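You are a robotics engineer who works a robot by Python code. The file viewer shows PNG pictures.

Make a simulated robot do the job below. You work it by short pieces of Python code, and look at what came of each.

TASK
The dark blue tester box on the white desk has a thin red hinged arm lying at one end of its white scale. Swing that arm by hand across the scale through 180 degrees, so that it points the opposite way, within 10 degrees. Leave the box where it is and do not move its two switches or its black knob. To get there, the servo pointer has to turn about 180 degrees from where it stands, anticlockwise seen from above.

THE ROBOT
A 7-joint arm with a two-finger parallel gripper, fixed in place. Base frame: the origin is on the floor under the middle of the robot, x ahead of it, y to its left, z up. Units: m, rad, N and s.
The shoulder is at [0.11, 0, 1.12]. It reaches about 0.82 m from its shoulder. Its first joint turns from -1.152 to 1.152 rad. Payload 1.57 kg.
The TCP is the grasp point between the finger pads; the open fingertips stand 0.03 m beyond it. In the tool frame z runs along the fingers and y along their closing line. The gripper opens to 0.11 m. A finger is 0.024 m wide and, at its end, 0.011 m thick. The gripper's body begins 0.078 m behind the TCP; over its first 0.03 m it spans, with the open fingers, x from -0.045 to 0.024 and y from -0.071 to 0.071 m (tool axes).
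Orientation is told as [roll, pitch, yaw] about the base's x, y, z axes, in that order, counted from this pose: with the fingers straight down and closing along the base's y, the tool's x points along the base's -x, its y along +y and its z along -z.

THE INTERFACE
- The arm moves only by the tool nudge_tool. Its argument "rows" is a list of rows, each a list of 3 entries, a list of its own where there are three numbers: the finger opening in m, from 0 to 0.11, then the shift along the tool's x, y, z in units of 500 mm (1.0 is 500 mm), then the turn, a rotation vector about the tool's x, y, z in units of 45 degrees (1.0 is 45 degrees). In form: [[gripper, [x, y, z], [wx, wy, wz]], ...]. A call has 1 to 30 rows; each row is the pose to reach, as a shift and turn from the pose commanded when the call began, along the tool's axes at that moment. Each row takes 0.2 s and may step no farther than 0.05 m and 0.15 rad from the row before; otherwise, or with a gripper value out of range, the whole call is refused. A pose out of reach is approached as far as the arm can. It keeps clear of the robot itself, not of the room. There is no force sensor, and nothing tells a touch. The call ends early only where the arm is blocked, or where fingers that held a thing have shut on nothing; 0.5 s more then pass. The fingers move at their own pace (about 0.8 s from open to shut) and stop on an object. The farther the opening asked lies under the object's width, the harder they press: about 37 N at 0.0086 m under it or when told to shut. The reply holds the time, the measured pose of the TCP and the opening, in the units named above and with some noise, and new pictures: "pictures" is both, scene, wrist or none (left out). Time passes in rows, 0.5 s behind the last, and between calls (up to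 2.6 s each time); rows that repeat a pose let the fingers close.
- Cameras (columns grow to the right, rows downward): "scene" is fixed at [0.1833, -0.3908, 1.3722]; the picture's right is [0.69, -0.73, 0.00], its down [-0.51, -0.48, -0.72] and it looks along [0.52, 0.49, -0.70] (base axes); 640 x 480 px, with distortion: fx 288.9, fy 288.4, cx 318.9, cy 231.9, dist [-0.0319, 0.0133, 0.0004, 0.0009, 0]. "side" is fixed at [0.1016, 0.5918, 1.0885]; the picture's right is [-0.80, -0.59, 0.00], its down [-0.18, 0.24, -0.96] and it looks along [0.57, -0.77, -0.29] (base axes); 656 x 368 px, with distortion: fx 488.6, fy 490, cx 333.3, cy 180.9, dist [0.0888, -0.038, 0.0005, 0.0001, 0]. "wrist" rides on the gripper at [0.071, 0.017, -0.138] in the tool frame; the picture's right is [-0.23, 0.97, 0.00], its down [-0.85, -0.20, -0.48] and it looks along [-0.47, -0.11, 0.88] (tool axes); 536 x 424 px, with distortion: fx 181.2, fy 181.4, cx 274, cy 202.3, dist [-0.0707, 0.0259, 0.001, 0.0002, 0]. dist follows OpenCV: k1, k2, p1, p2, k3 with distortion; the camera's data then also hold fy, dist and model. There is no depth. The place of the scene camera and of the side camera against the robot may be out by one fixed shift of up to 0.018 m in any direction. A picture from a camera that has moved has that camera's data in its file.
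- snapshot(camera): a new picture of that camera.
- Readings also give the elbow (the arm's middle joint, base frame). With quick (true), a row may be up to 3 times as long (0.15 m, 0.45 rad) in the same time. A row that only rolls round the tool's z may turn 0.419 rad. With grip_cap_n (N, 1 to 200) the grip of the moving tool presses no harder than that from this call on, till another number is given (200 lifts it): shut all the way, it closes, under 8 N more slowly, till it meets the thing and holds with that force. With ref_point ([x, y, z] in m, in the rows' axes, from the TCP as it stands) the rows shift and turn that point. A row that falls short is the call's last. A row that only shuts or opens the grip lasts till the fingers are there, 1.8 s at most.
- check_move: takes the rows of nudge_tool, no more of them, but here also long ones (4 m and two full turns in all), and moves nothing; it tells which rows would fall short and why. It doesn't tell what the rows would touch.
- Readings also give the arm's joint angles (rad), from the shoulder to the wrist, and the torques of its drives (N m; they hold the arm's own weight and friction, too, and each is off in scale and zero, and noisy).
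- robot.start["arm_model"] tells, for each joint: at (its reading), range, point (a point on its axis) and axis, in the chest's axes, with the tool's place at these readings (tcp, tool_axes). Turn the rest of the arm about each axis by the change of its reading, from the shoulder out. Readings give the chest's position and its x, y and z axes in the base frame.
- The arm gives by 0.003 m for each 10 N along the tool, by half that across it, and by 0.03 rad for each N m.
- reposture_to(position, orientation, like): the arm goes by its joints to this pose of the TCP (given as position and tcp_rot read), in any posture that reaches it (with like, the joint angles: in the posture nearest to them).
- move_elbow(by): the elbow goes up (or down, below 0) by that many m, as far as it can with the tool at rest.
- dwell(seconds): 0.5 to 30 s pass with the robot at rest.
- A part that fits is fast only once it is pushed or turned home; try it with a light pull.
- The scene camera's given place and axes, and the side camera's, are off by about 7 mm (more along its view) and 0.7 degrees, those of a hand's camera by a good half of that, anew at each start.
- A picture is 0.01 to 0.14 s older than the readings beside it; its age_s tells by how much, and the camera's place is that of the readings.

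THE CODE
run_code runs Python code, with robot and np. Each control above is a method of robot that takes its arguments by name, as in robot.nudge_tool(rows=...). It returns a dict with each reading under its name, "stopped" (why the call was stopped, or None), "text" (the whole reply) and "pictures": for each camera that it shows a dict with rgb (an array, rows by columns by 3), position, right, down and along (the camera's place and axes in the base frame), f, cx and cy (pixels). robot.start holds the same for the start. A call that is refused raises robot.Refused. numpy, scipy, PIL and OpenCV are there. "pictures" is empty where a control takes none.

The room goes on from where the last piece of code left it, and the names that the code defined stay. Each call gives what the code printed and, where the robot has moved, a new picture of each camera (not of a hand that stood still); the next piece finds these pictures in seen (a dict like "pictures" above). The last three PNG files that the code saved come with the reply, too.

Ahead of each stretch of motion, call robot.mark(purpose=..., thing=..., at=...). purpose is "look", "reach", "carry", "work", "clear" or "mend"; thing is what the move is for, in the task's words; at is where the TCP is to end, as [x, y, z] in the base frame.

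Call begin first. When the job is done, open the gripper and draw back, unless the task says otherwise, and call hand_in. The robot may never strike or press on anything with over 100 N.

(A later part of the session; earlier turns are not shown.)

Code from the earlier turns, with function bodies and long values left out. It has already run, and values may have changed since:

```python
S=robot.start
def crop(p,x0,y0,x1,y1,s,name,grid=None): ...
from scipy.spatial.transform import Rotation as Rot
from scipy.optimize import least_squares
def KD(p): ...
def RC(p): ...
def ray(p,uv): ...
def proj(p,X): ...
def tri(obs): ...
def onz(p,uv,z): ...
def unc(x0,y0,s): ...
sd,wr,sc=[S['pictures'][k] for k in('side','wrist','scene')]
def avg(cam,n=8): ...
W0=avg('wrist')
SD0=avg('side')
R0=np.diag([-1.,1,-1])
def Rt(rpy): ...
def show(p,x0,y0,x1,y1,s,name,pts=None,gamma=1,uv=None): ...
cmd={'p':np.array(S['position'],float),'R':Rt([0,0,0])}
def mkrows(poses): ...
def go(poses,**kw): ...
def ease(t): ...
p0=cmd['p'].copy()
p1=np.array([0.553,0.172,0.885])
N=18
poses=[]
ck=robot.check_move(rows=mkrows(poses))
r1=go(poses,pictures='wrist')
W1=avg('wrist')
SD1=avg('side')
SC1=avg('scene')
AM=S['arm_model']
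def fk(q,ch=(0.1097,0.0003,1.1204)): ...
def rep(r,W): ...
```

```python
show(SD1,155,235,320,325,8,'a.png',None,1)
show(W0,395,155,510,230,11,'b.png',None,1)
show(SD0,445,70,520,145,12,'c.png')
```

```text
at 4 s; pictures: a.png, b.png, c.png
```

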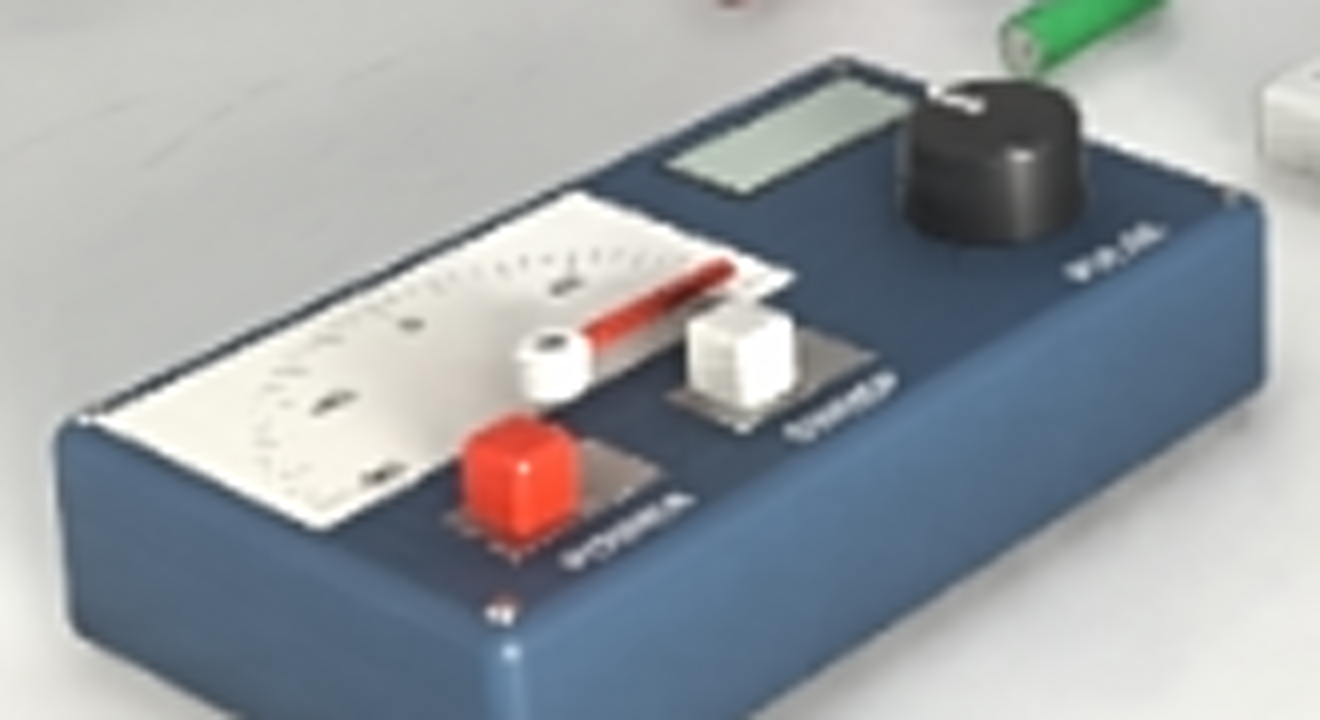

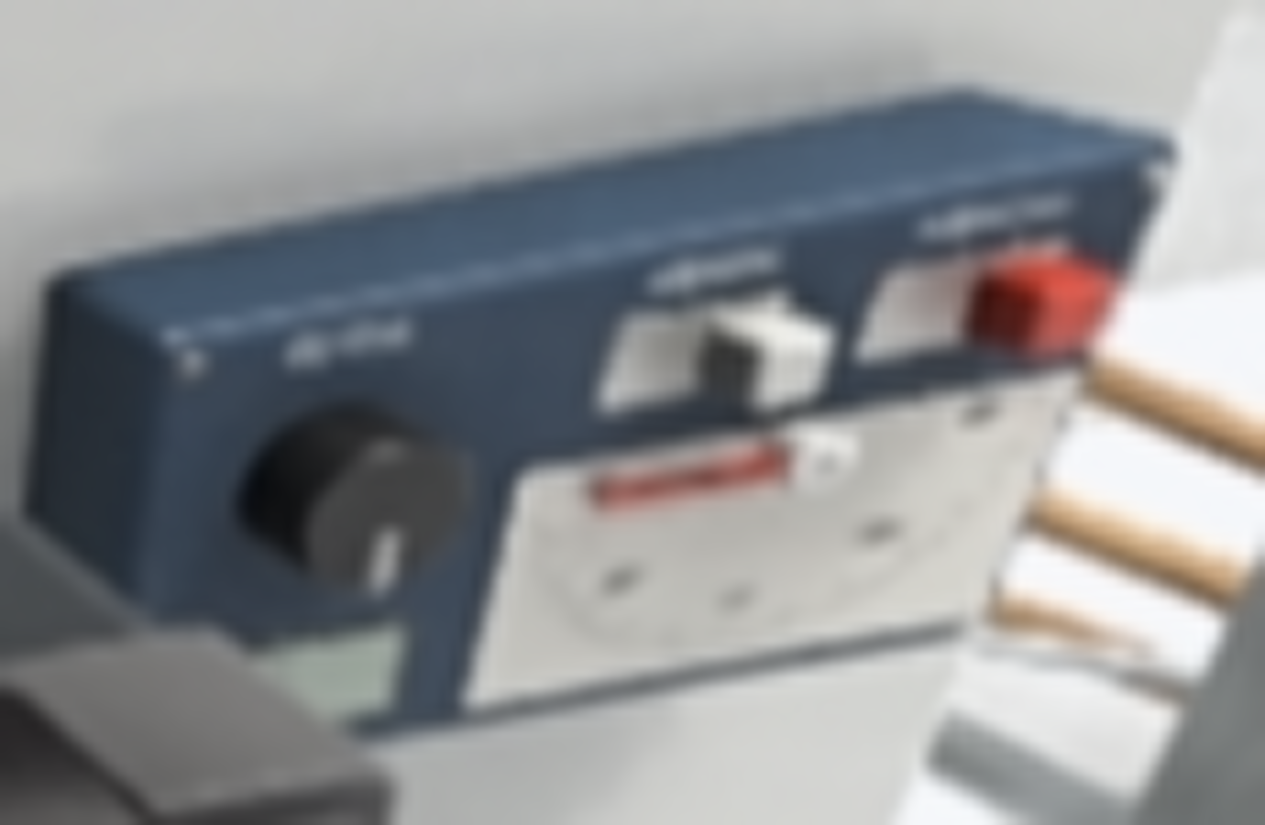

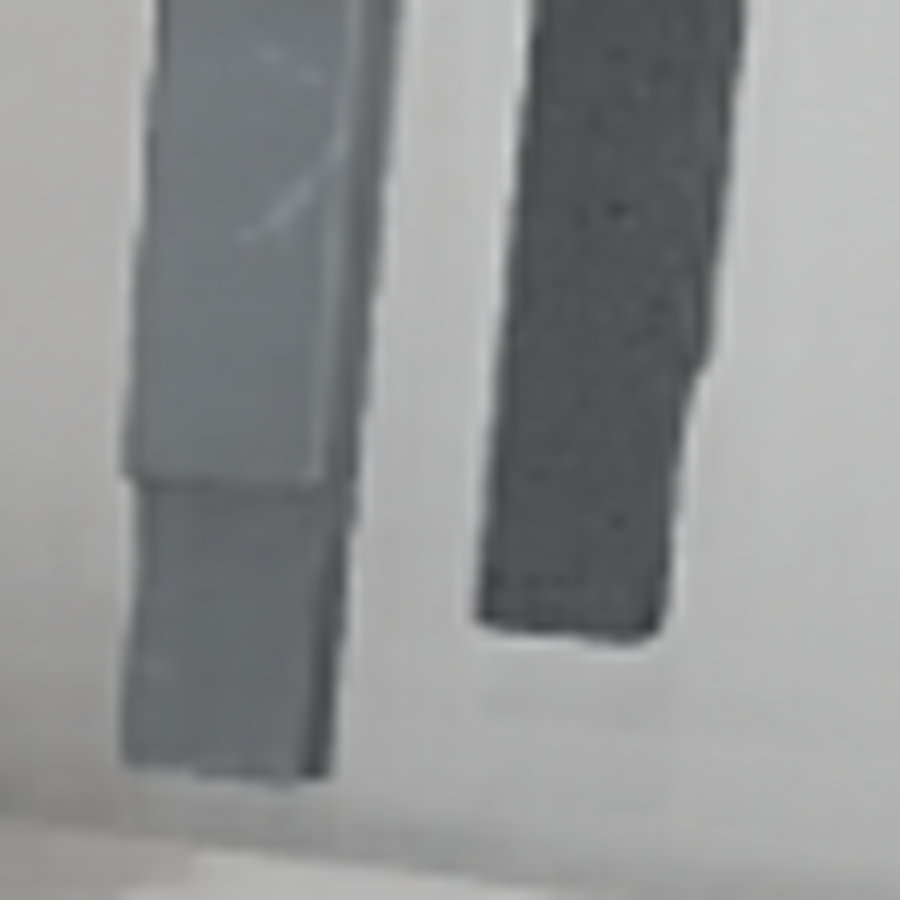

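```python
views={}  # name:(camtype,stop,pic)
stops=[]
def addstop(r,W):
    p,R=fk(r['joint angles'])
    Rm=Rot.from_matrix([R,Rt(r['tcp_rot'])]).mean().as_matrix()
    stops.append(dict(pfk=p,prd=np.array(r['position']),R=Rm,W=W,gap=r['finger_gap']))
addstop(S,W0);addstop(r1,W1);stops[0]['gap']=.11;stops[1]['gap']=.030
obs=[] # cam,stop,name,uv,sigma
def add(cam,st,f,d,sig=.35):
    for k,uv in d.items(): obs.append((cam,st,k,np.array(f(*uv)),sig))
add('side',1,unc(155,235,8),dict(hub=(550,342),tip=(732,261),s_nr=(798,275),s_fr=(579,192),s_nl=(319,530),zero=(411,323),p45=(566,285),m45=(334,402),m90=(383,474),
   k_nl=(502,612),k_nr=(1232,195),k_fr=(842,66),l_nl=(745,194),l_fl=(667,165),l_fr=(853,80),w_nr=(879,354),r_nr=(664,470),mark=(980,105)))
add('wrist',0,unc(395,155,11),dict(hub=(826,460),tip=(597,495),s_nr=(519,471),s_fr=(465,710),zero=(736,597),p45=(620,579),m45=(878,532),m90=(982,410),k_nr=(190,360),l_nl=(407,624),w_nr=(626,316),w_fr=(597,413),r_nr=(888,272),r_fr=(856,362),mark=(391,527)))
add('wrist',1,unc(215,50,9),dict(hub=(533,643),s_nl=(407,246),zero=(779,578),m45=(676,406),m90=(477,368),k_nl=(118,342),r_nr=(277,643),r_fr=(402,608)))
add('wrist',1,unc(225,130,9),dict(tip=(504,198),s_nr=(483,271),s_fr=(852,188),p45=(648,55),k_nr=(346,693),k_fr=(902,582),l_nl=(699,324),l_fl=(833,299),l_fr=(865,565),w_nr=(276,238),w_fr=(389,211),mark=(503,557)))
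add('scene',1,unc(230,150,9),dict(s_nr=(402,720),s_fr=(524,642),zero=(398,598),p45=(420,642),k_nr=(441,880),k_fr=(650,724),k_nl=(141,643),l_nl=(500,697),l_fl=(541,670),l_fr=(633,727),w_nr=(312,746),w_fr=(352,719),mark=(459,744)),.5)
# finger corners: F<sx><sy>
add('side',0,unc(445,70,12),{'F--':(478,626),'F+-':(648,642)},.6)
add('side',1,unc(220,160,13),{'F++':(312,715),'F-+':(475,652)},.5)
add('wrist',0,unc(160,170,10),{'F+-':(558,186),'F--':(640,378)},.5)
add('wrist',0,unc(310,145,10),{'F++':(180,188),'F-+':(197,402)},.5)
add('wrist',1,unc(225,130,9),{'F++':(545,380),'F+-':(268,455)},.6)
planar=['s_nr','s_fr','s_nl','zero','p45','m45','m90']
def BA(verbose=True):
    global FIT
    Rcm=Rot.from_matrix([RC(s['W'])@s['R'] for s in stops]).mean().as_matrix()
    tcm=np.mean([s['R'].T@(s['W']['position']-(s['pfk']+s['prd'])/2) for s in stops],0)
    for s in stops: s['p']=.5*s['pfk']+.3*s['prd']+.2*(s['W']['position']-s['R']@tcm)
    names=sorted({o[2] for o in obs if o[2][0]!='F'})
    base={'side':sd,'scene':sc}
    X0=np.array([tri([((stops[o[1]]['W'] if o[0]=='wrist' else base[o[0]]),o[3]) for o in obs if o[2]==n])[0] for n in names])
    ns=len(stops)
    def unpack(x):
        cams={}
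        for i,k in enumerate(('side','scene')):
            q=dict(base[k]);q['position']=base[k]['position']+x[6*i:6*i+3]
            q['right'],q['down'],q['along']=Rot.from_rotvec(x[6*i+3:6*i+6]).as_matrix()@RC(base[k]);cams[k]=q
        T=[]
        for j,s in enumerate(stops):
            d=x[21+6*j:27+6*j];p=s['p']+d[:3];R=Rot.from_rotvec(d[3:]).as_matrix()@s['R'];T.append((p,R))
            q=dict(s['W']);q['position']=p+R@(tcm+x[12:15]);q['right'],q['down'],q['along']=Rot.from_rotvec(x[15:18]).as_matrix()@Rcm@R.T;cams['wrist',j]=q
        P=dict(zip(names,x[21+6*ns:].reshape(-1,3)))
        return cams,T,P
    def res(x,det=False):
        cams,T,P=unpack(x);r=[];D=[]
        for cam,st,n,uv,sig in obs:
            if n[0]=='F':
                sx=1 if n[1]=='+' else -1;sy=1 if n[2]=='+' else -1
                X=T[st][0]+T[st][1]@np.array([sx*(.011+x[18]),sy*(stops[st]['gap']/2+x[19]),.03])
            else: X=P[n]
            e=proj(cams[('wrist',st) if cam=='wrist' else cam],X)[0]-uv;r+=list(e/sig);D.append((cam,st,n,e))
        if det:return D
        r+=list(x[0:3]/.012)+list(x[3:6]/.01)+list(x[6:9]/.012)+list(x[9:12]/.01)+list(x[12:15]/.003)+list(x[15:18]/.006)+[x[18]/.001,x[19]/.0005]
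        for j in range(ns): r+=list(x[21+6*j:24+6*j]/.0006)+list(x[24+6*j:27+6*j]/.001)
        r+=[(P[n][2]-x[20])/.0001 for n in planar]
        return np.array(r)
    x0=np.r_[np.zeros(20),.776,np.zeros(6*ns),X0.ravel()]
    o=least_squares(res,x0,x_scale=.001,loss='soft_l1',f_scale=2)
    C=np.linalg.inv(o.jac.T@o.jac);sg=np.sqrt(np.diag(C));x=o.x
    cams,T,P=unpack(x);FIT=dict(cams=cams,T=T,P=P,x=x,tcm=tcm+x[12:15],Rcm=Rot.from_rotvec(x[15:18]).as_matrix()@Rcm)
    print('cost',o.cost,len(o.fun)-len(x),'\nside',x[:6],'\nscene',x[6:12],'\nwrist',x[12:18],sg[12:18],'\nfinger',x[18:20],'z',x[20],sg[20])
    for j in range(ns):print('stop',j,T[j][0],x[21+6*j:27+6*j])
    for i,n in enumerate(names):print(n,P[n],sg[21+6*ns+3*i:24+6*ns+3*i])
    for d in res(x,True):
        if np.linalg.norm(d[3])>.6 or d[2][0]=='F':print(d)
BA()
```

```text
cost 21.42715741973174 98 
side [ 0.0037  0.0086 -0.0008 -0.0001  0.0061  0.0009] 
scene [-0.0016  0.007   0.0186 -0.0053  0.0061 -0.0006] 
wrist [-0.0023  0.0023  0.0024 -0.0004  0.0011 -0.0006] [0.0007 0.0006 0.001  0.0034 0.0023 0.0024] 
finger [0.0004 0.0008] z 0.7709448696495103 0.0009799744016397657
stop 0 [ 0.3838 -0.1558  0.968 ] [ 0.      0.0001 -0.0003 -0.      0.0001  0.0002]
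stop 1 [0.5522 0.1715 0.8826] [-0.     -0.0002  0.0003 -0.      0.     -0.0002]
hub [0.5659 0.2252 0.7789] [0.0008 0.0009 0.001 ]
k_fr [0.6181 0.1074 0.771 ] [0.0008 0.001  0.0013]
k_nl [0.5212 0.2737 0.7704] [0.0008 0.001  0.001 ]
k_nr [0.5207 0.1065 0.7707] [0.0007 0.0008 0.0009]
l_fl [0.6125 0.1582 0.7709] [0.0008 0.0009 0.0012]
l_fr [0.6122 0.1112 0.7707] [0.0008 0.0009 0.0012]
l_nl [0.5916 0.1587 0.7712] [0.0007 0.0008 0.001 ]
m45 [0.5912 0.2491 0.7709] [0.0008 0.0009 0.001 ]
m90 [0.5663 0.2595 0.771 ] [0.0008 0.0009 0.001 ]
mark [0.5545 0.1353 0.7899] [0.0007 0.0007 0.0009]
p45 [0.591  0.2005 0.7709] [0.0008 0.0008 0.001 ]
r_fr [0.5493 0.2332 0.7712] [0.0008 0.0009 0.0012]
r_nr [0.5309 0.2331 0.7713] [0.0008 0.0009 0.001 ]
s_fr [0.6174 0.1748 0.7709] [0.0008 0.0008 0.001 ]
s_nl [0.561  0.2752 0.7709] [0.0008 0.001  0.001 ]
s_nr [0.5608 0.1748 0.771 ] [0.0007 0.0008 0.001 ]
tip [0.5659 0.1859 0.7767] [0.0007 0.0008 0.001 ]
w_fr [0.549  0.1868 0.7713] [0.0008 0.0008 0.0012]
w_nr [0.5303 0.187  0.7713] [0.0008 0.0008 0.001 ]
zero [0.6012 0.2252 0.771 ] [0.0008 0.0009 0.001 ]
('side', 0, 'F--', array([ 0.3234, -0.2687]))
('side', 0, 'F+-', array([-0.249 , -0.2007]))
('side', 1, 'F++', array([ 0.0852, -0.0985]))
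('side', 1, 'F-+', array([-0.1207, -0.0533]))
('wrist', 0, 'F+-', array([ 0.4179, -0.0604]))
('wrist', 0, 'F--', array([ 0.1856, -0.209 ]))
('wrist', 0, 'F++', array([-0.5057, -0.1128]))
('wrist', 0, 'F-+', array([0.0004, 0.2152]))
('wrist', 1, 'F++', array([0.3292, 0.5606]))
('wrist', 1, 'F+-', array([-0.5082, -0.705 ]))
at 4 s; pictures: none, as the robot has not moved
```

```python
cw=FIT['cams']['wrist',1];cs=FIT['cams']['side']
f1=unc(225,130,9);f2=unc(215,50,9);f3=unc(155,235,8)
wt=tri([(cw,f1(287,92)),(cs,f3(740,320))]);rt=tri([(cw,f2(282,460)),(cs,f3(519,440))]);print(wt,rt)
print([onz(cw,f1(*u),wt[0][2]) for u in[(228,62),(325,42),(345,125),(250,145)]])
print([onz(cw,f2(*u),rt[0][2]) for u in[(220,418),(322,395),(347,498),(247,524)]])
off=cmd['p']-FIT['T'][1][0];print(off)
pa=cmd['p'].copy();pb=np.array([0.5494,0.1828,0.817])+off;N=8;poses=[]
for i in range(1,N+1):
    s=ease(i/N);s2=ease(min(1,i/6));p=pa+(pb-pa)*np.array([s2,s2,s])
    poses.append((max(0,0.03*(1-i/4)),p,Rt([0,0,-np.pi/2])))
robot.mark(purpose='reach',thing='thin red hinged arm',at=[0.5494,0.1828,0.8035])
r2=go(poses)
W2=avg('wrist');SD2=avg('side');rep(r2,W2)
show(W2,205,70,345,175,8,'a.png',None,1)
show(W2,215,145,355,250,8,'b.png',None,1)
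show(SD2,205,225,295,305,12,'c.png')
```

```text
(array([0.5397, 0.2087, 0.7838]), [0.0005, 0.0005]) (array([0.5397, 0.2541, 0.7832]), [0.0002, 0.0002])
[array([0.5331, 0.2148, 0.7838]), array([0.5468, 0.2143, 0.7838]), array([0.5467, 0.2028, 0.7838]), array([0.5329, 0.2032, 0.7838])]
[array([0.5335, 0.2608, 0.7832]), array([0.5469, 0.2602, 0.7832]), array([0.5467, 0.2481, 0.7832]), array([0.5332, 0.2482, 0.7832])]
[0.0008 0.0005 0.0024]
t: 6.1
position: [0.5511, 0.1831, 0.8172]
tcp_rot: [-0.004, 0.001, -1.569]
finger_gap: 0.0
joint angles: [-0.67, 1.196, -0.37, 1.307, 0.529, 0.737, 1.689]
joint torques: [0.21, -12.42, -1.96, -2.39, -0.25, -0.12, -0.06]
elbow: [0.3686, 0.1932, 1.2185]
joints allow a turn about the tool's z of: [1.571, -5.934]
chest position: [0.1097, 0.0003, 1.1204]
chest axes: [[1.0, 0.0, 0.0], [0.0, 1.0, 0.0], [0.0, 0.0, 1.0]] None 
cmd [0.5502 0.1833 0.8194]
fk [0.5507 0.1827 0.8179] [-0.0027  0.0017 -1.5691] read [0.5511, 0.1831, 0.8172] [-0.004, 0.001, -1.569] [-0.67, 1.196, -0.37, 1.307, 0.529, 0.737, 1.689]
 cam in tool fk [ 0.0729  0.0166 -0.1383] [-0.2265  0.974   0.0011 -0.8553 -0.1983 -0.4787 -0.466  -0.1093  0.878 ]
 cam in tool rd [ 0.0723  0.0161 -0.1391] [-0.2266  0.974  -0.     -0.8557 -0.1991 -0.4778 -0.4654 -0.1082  0.8785]
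at 6 s; pictures: scene, wrist, side, a.png, b.png, c.png
```

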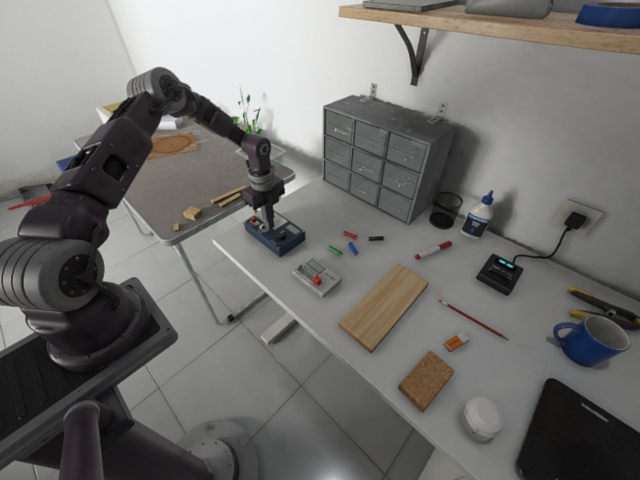

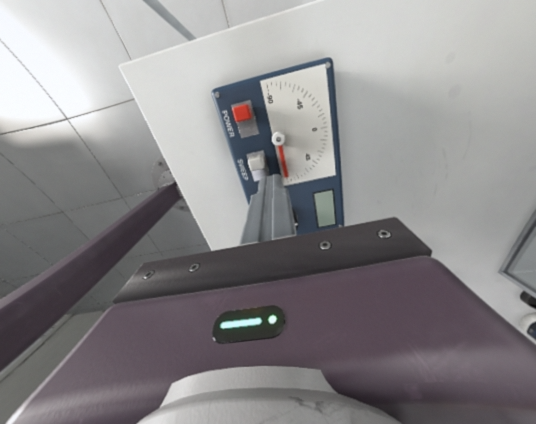

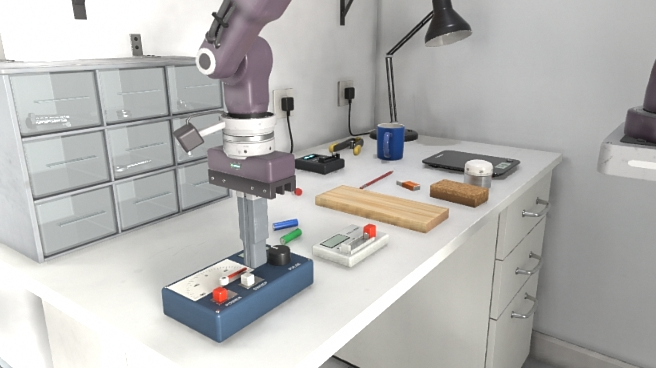

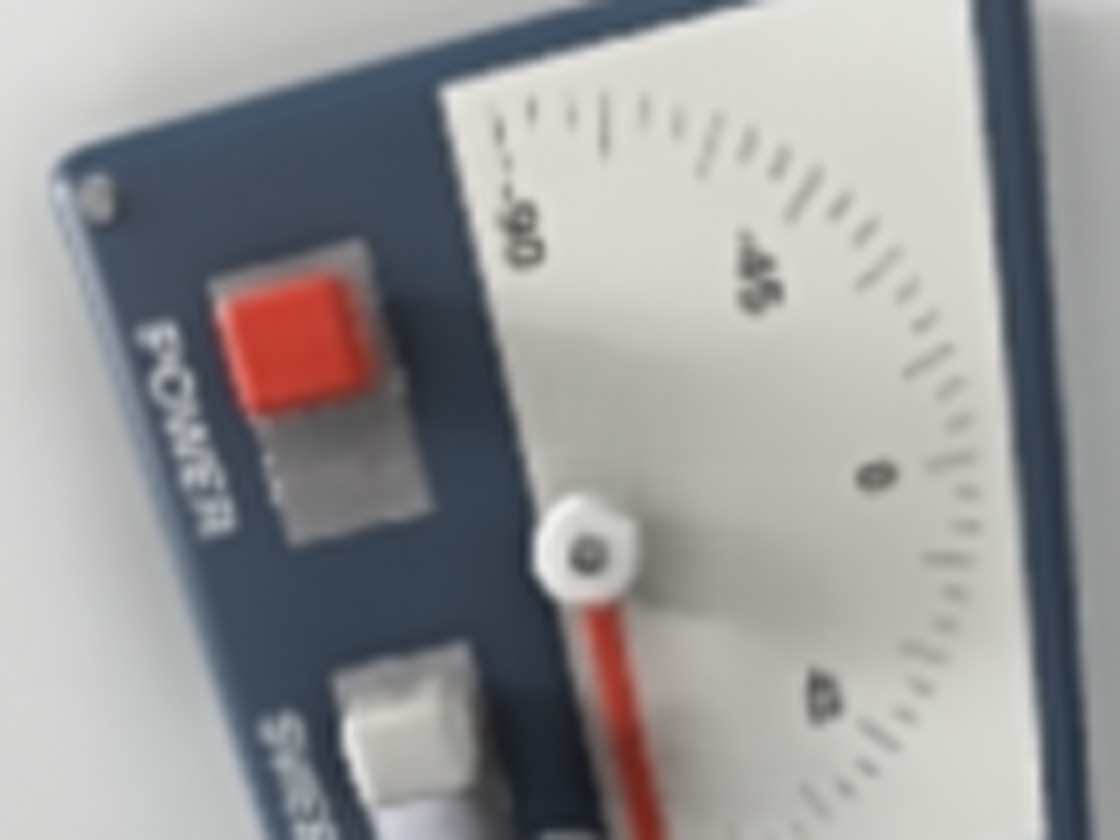

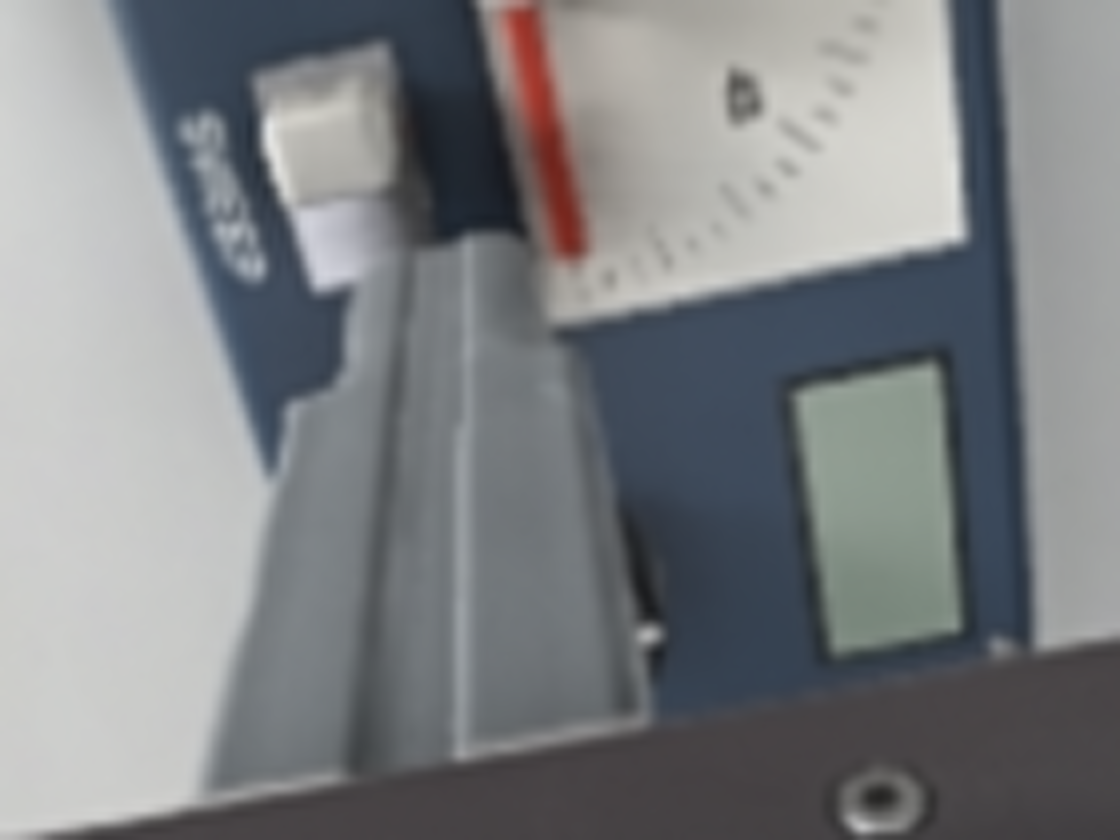

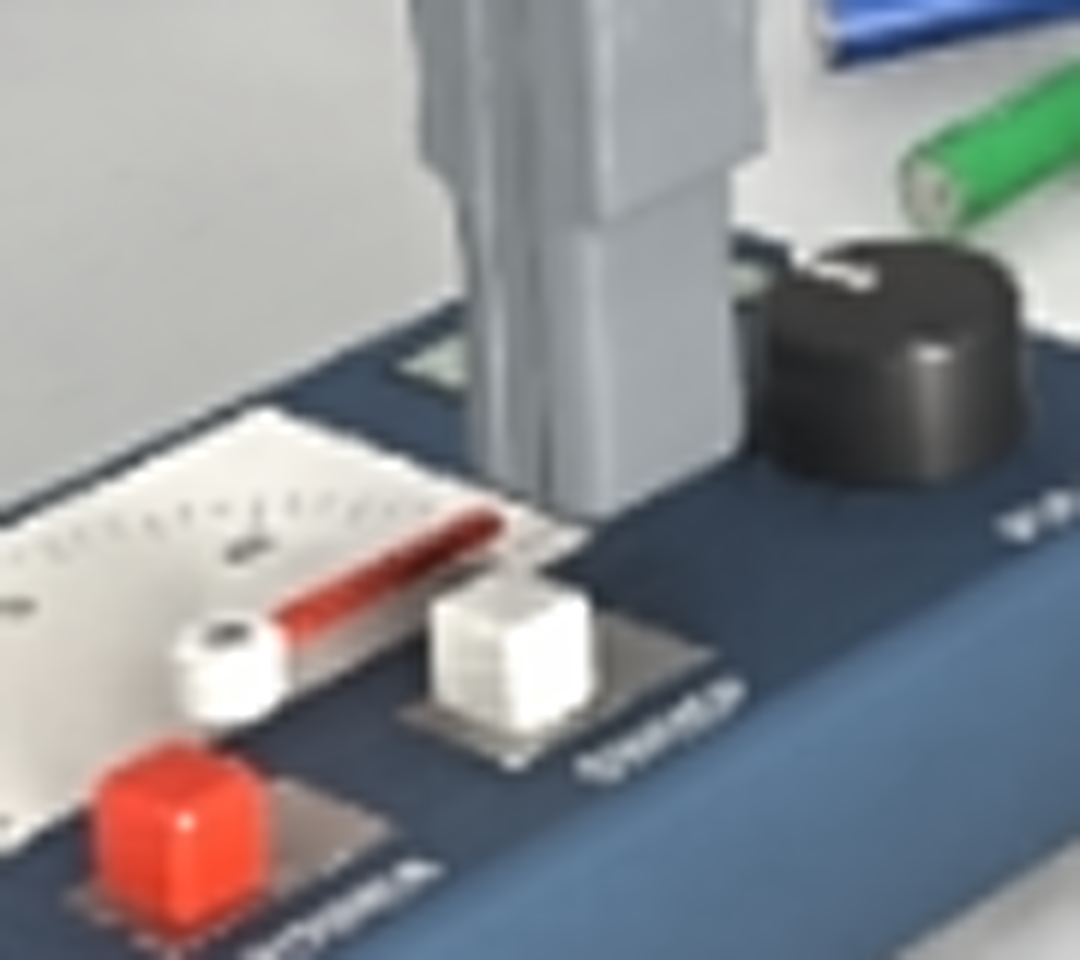

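```python
addstop(r2,W2)
add('wrist',2,unc(205,70,8),dict(hub=(588,554),s_nl=(438,90),zero=(876,476),m45=(759,278),m90=(520,231),k_nl=(98,198),r_nr=(292,546),r_fr=(433,511),p45=(824,697)),.3)
add('wrist',2,unc(215,145,8),dict(tip=(572,259),s_fr=(967,239),l_nl=(792,392),l_fl=(939,359),l_fr=(963,631)),.3)
BA()
p,R=FIT['T'][2]
blk=[p+R@np.array([x,y,.03]) for x in(-.012,.012) for y in(-.011,0,.011)]
def with_(cam,pic): q=dict(cam);q['rgb']=pic['rgb'];q['rgbf']=pic.get('rgbf',pic['rgb'].astype(np.float32));return q
show(with_(FIT['cams']['side'],SD2),225,245,285,295,16,'a.png',blk)
show(FIT['cams']['wrist',2],240,150,300,210,14,'b.png',blk)
```

```text
cost 25.164324565342906 126 
side [ 0.0048  0.0085 -0.0021 -0.0018  0.005   0.0001] 
scene [-0.0013  0.0072  0.0185 -0.0055  0.006  -0.0005] 
wrist [-0.0024  0.0021  0.0028 -0.0002  0.0004 -0.0015] [0.0007 0.0006 0.0009 0.0032 0.0021 0.0022] 
finger [0.0004 0.0007] z 0.7713908978624651 0.0008757686209799671
stop 0 [ 0.3839 -0.1559  0.9681] [ 0.0001  0.0002 -0.0002  0.      0.      0.0002]
stop 1 [0.5523 0.1713 0.8828] [ 0.0001 -0.0003  0.0005 -0.0001 -0.     -0.0002]
stop 2 [0.5508 0.183  0.8173] [-0.0001  0.0001 -0.0003  0.0001  0.0001  0.    ]
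hub [0.5661 0.225  0.7793] [0.0006 0.0006 0.0009]
k_fr [0.6181 0.1073 0.7715] [0.0007 0.0009 0.0012]
k_nl [0.5215 0.2736 0.7707] [0.0006 0.0007 0.0009]
k_nr [0.5209 0.1064 0.7711] [0.0006 0.0007 0.0009]
l_fl [0.6124 0.158  0.7714] [0.0006 0.0007 0.0011]
l_fr [0.6124 0.1109 0.7711] [0.0006 0.0008 0.0011]
l_nl [0.5917 0.1582 0.7719] [0.0005 0.0006 0.0009]
m45 [0.5912 0.2488 0.7714] [0.0006 0.0007 0.0009]
m90 [0.5663 0.2593 0.7714] [0.0006 0.0007 0.0009]
mark [0.5546 0.1352 0.7902] [0.0006 0.0006 0.0009]
p45 [0.5912 0.2001 0.7714] [0.0006 0.0006 0.0009]
r_fr [0.5492 0.2328 0.7718] [0.0006 0.0007 0.0011]
r_nr [0.5313 0.2329 0.7716] [0.0006 0.0007 0.0009]
s_fr [0.6175 0.1746 0.7714] [0.0006 0.0006 0.0009]
s_nl [0.561  0.2747 0.7714] [0.0006 0.0007 0.0009]
s_nr [0.5609 0.1746 0.7714] [0.0006 0.0007 0.0009]
tip [0.5659 0.1857 0.7771] [0.0005 0.0006 0.0009]
w_fr [0.5491 0.1866 0.7717] [0.0007 0.0007 0.0011]
w_nr [0.5305 0.1868 0.7717] [0.0006 0.0007 0.0009]
zero [0.6012 0.2249 0.7714] [0.0006 0.0006 0.0009]
('side', 0, 'F--', array([ 0.3222, -0.2484]))
('side', 0, 'F+-', array([-0.247 , -0.2009]))
('side', 1, 'F++', array([ 0.0901, -0.0981]))
('side', 1, 'F-+', array([-0.1206, -0.0462]))
('wrist', 0, 'F+-', array([ 0.3945, -0.0499]))
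('wrist', 0, 'F--', array([ 0.1701, -0.1986]))
('wrist', 0, 'F++', array([-0.4836, -0.1378]))
('wrist', 0, 'F-+', array([0.0183, 0.1883]))
('wrist', 1, 'F++', array([0.2987, 0.5566]))
('wrist', 1, 'F+-', array([-0.4674, -0.7178]))
at 6 s; pictures: a.png, b.png
```

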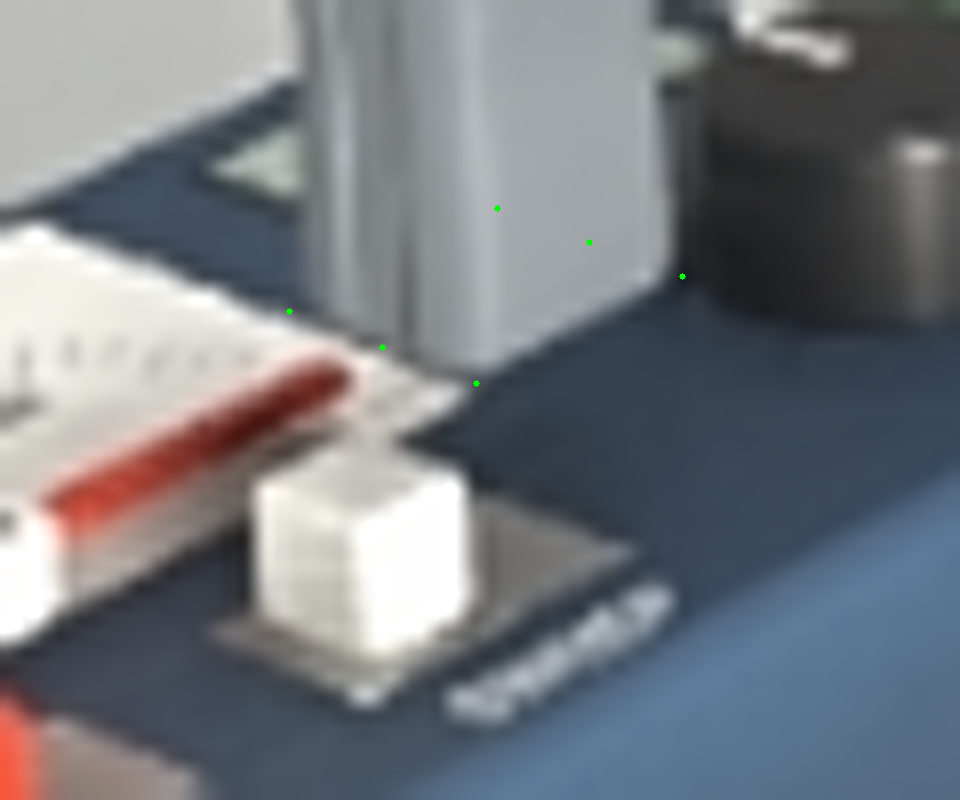

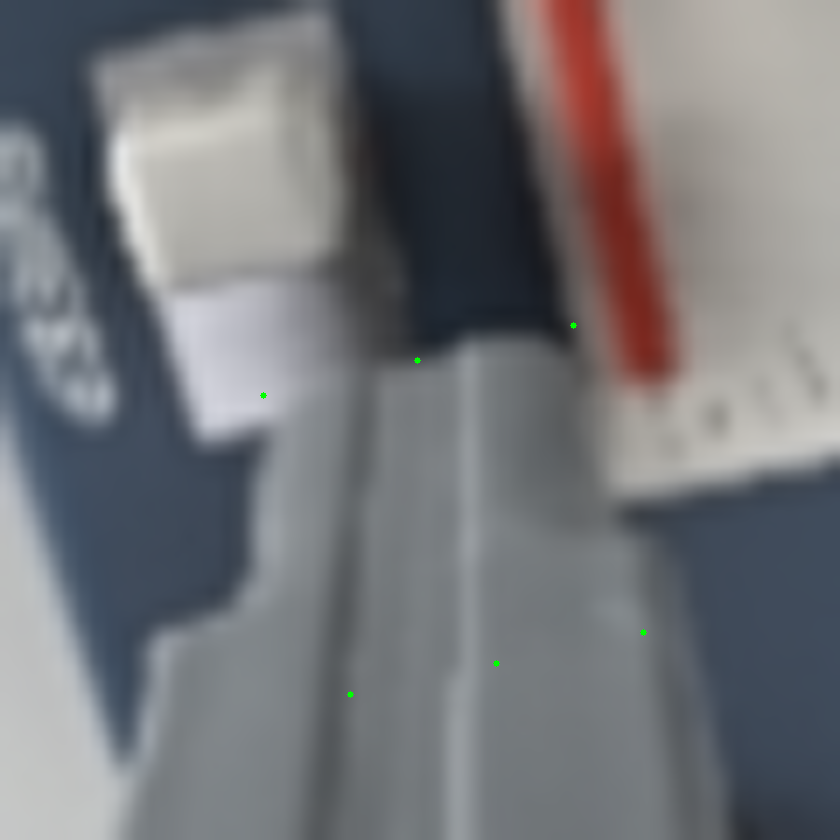

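```python
H=FIT['P']['hub'].copy();PB={k:v.copy() for k,v in FIT['P'].items()}
pa=cmd['p'].copy();pb=np.array([0.5497,0.1838,0.8058]);N=4
poses=[(0.,pa+(pb-pa)*ease(i/N),Rt([0,0,-np.pi/2])) for i in range(1,N+1)]
r3=go(poses)
W3=avg('wrist');SD3=avg('side');rep(r3,W3)
def wcam(r,W):
    p,R=fk(r['joint angles']);p=.6*p+.4*np.array(r['position'])
    q=dict(W);q['position']=p+R@FIT['tcm'];q['right'],q['down'],q['along']=FIT['Rcm']@R.T;return q,p,R
q,p,R=wcam(r3,W3)
blk=[p+R@np.array([x,y,.03]) for x in(-.012,.012) for y in(-.011,0,.011)]
show(with_(FIT['cams']['side'],SD3),200,245,285,310,12,'a.png',blk+list(PB.values()))
show(q,225,115,345,215,9,'b.png',blk+list(PB.values()))
```

```text
t: 7.3
position: [0.5505, 0.1837, 0.8033]
tcp_rot: [-0.004, 0.001, -1.569]
finger_gap: 0.0
joint angles: [-0.665, 1.225, -0.36, 1.293, 0.534, 0.717, 1.688]
joint torques: [0.16, -12.05, -1.89, -2.69, -0.33, -0.1, 0.0]
elbow: [0.3724, 0.1935, 1.2096]
joints allow a turn about the tool's z of: [1.571, -5.934]
chest position: [0.1097, 0.0003, 1.1204]
chest axes: [[1.0, 0.0, 0.0], [0.0, 1.0, 0.0], [0.0, 0.0, 1.0]] None 
cmd [0.5497 0.1838 0.8058]
fk [0.5513 0.1836 0.8052] [-0.0005  0.0035 -1.5687] read [0.5505, 0.1837, 0.8033] [-0.004, 0.001, -1.569] [-0.665, 1.225, -0.36, 1.293, 0.534, 0.717, 1.688]
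 cam in tool fk [ 0.0721  0.017  -0.1391] [-0.2274  0.9737  0.0027 -0.8543 -0.1981 -0.4804 -0.4674 -0.1116  0.877 ]
 cam in tool rd [ 0.0717  0.0173 -0.1412] [-0.2271  0.9738 -0.0002 -0.8556 -0.1995 -0.4776 -0.4652 -0.1083  0.8786]
at 7 s; pictures: scene, wrist, side, a.png, b.png
```

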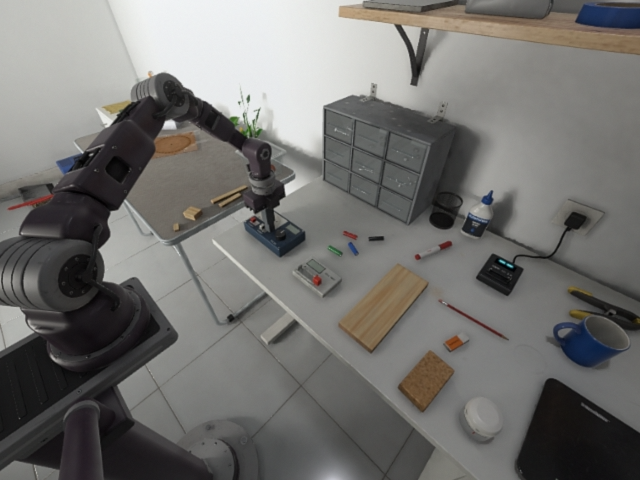

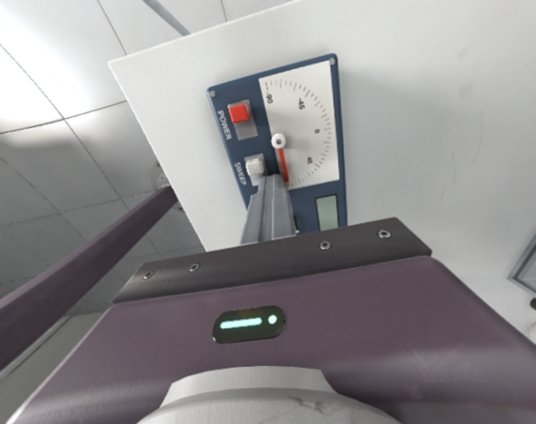

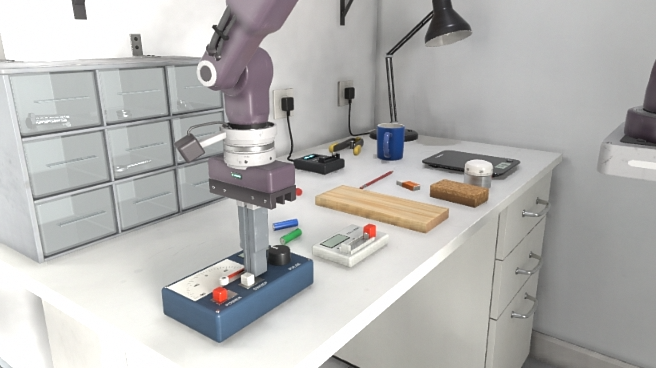

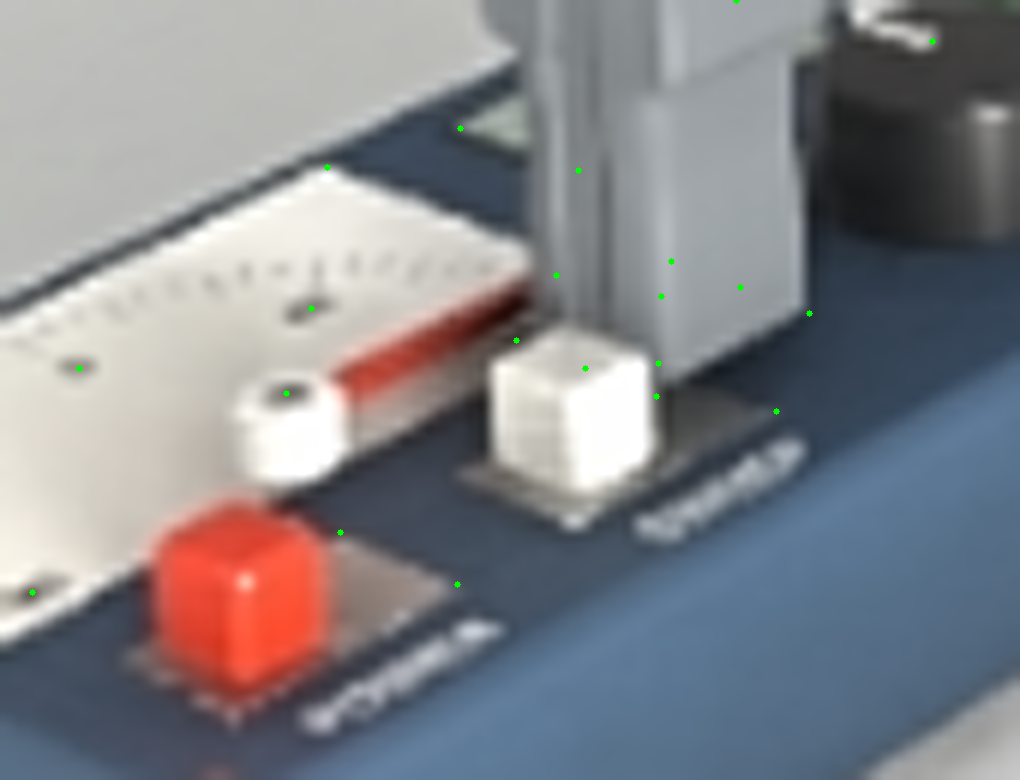

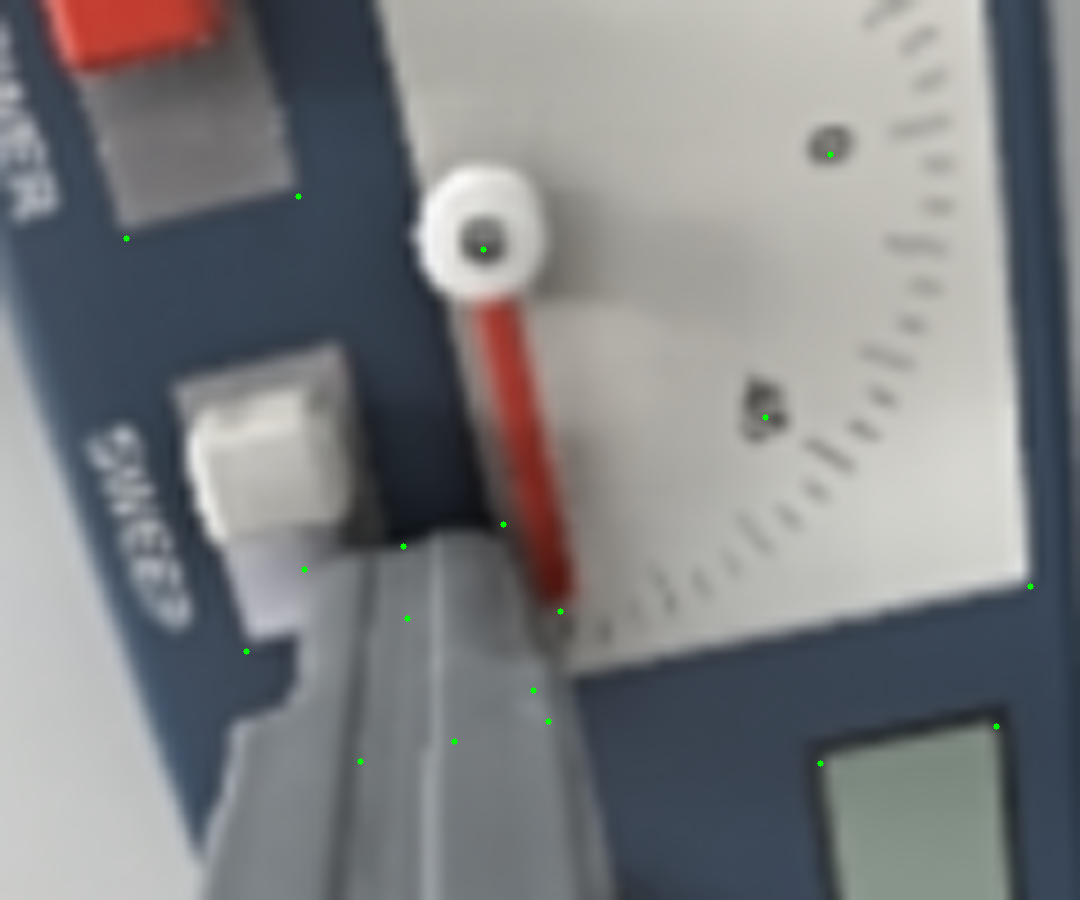

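```python
def arc(th,r=.040,t=-.0128,z=.8056):
    u=np.array([np.sin(th),-np.cos(th)]);v=np.array([np.cos(th),np.sin(th)])
    return (0.,np.r_[H[:2]+r*u+t*v,z],Rt([0,0,-np.pi/2+th]))
r_0=H[1]-cmd['p'][1];t_0=cmd['p'][0]-H[0]
st=np.array([2,4,6]+[7.2]*9+[6,4.5,2.7]);ths=np.cumsum(st);print(ths)
poses=[]
for d in ths:
    s=min(1,d/20);poses.append(arc(np.radians(d),r_0+(.040-r_0)*s,t_0+(-.0128-t_0)*s))
full=poses+[arc(np.radians(d)) for d in range(100,181,10)]
ck=robot.check_move(rows=mkrows(full));print(ck['text'])
assert 'every row' in ck['text']
robot.mark(purpose='work',thing='thin red hinged arm',at=arc(np.pi)[1].tolist())
r4=go(poses)
W4=avg('wrist');SD4=avg('side');rep(r4,W4)
q,p,R=wcam(r4,W4)
blk=[p+R@np.array([x,y,.03]) for x in(-.012,.012) for y in(-.011,0,.011)]
show(with_(FIT['cams']['side'],SD4),160,235,320,320,8,'a.png',blk+list(PB.values()))
show(q,205,80,365,215,7,'b.png',blk+list(PB.values()))
```

```text
[ 2.   6.  12.  19.2 26.4 33.6 40.8 48.  55.2 62.4 69.6 76.8 82.8 87.3
 90. ]
every row is in reach
t: 10.7
position: [0.6061, 0.2116, 0.8051]
tcp_rot: [-0.002, -0.006, -0.004]
finger_gap: 0.0
joint angles: [-0.499, 1.321, -0.019, 0.946, 0.021, 0.873, 0.483]
joint torques: [-0.29, -13.6, -0.58, -3.32, -0.29, -0.07, -0.04]
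elbow: [0.4023, 0.1598, 1.1787]
joints allow a turn about the tool's z of: [2.793, -4.014]
chest position: [0.1097, 0.0003, 1.1204]
chest axes: [[1.0, 0.0, 0.0], [0.0, 1.0, 0.0], [0.0, 0.0, 1.0]] None 
cmd [0.6061 0.2122 0.8056]
fk [0.605  0.2123 0.805 ] [-0.0011 -0.0026 -0.0021] read [0.6061, 0.2116, 0.8051] [-0.002, -0.006, -0.004] [-0.499, 1.321, -0.019, 0.946, 0.021, 0.873, 0.483]
 cam in tool fk [ 0.0714  0.0175 -0.1378] [-0.2265  0.9741 -0.0015 -0.8546 -0.1994 -0.4795 -0.4673 -0.1074  0.8775]
 cam in tool rd [ 0.072   0.0179 -0.138 ] [-0.2247  0.9745 -0.0016 -0.8566 -0.1982 -0.4764 -0.4645 -0.1058  0.8792]
at 11 s; pictures: scene, wrist, side, a.png, b.png
```

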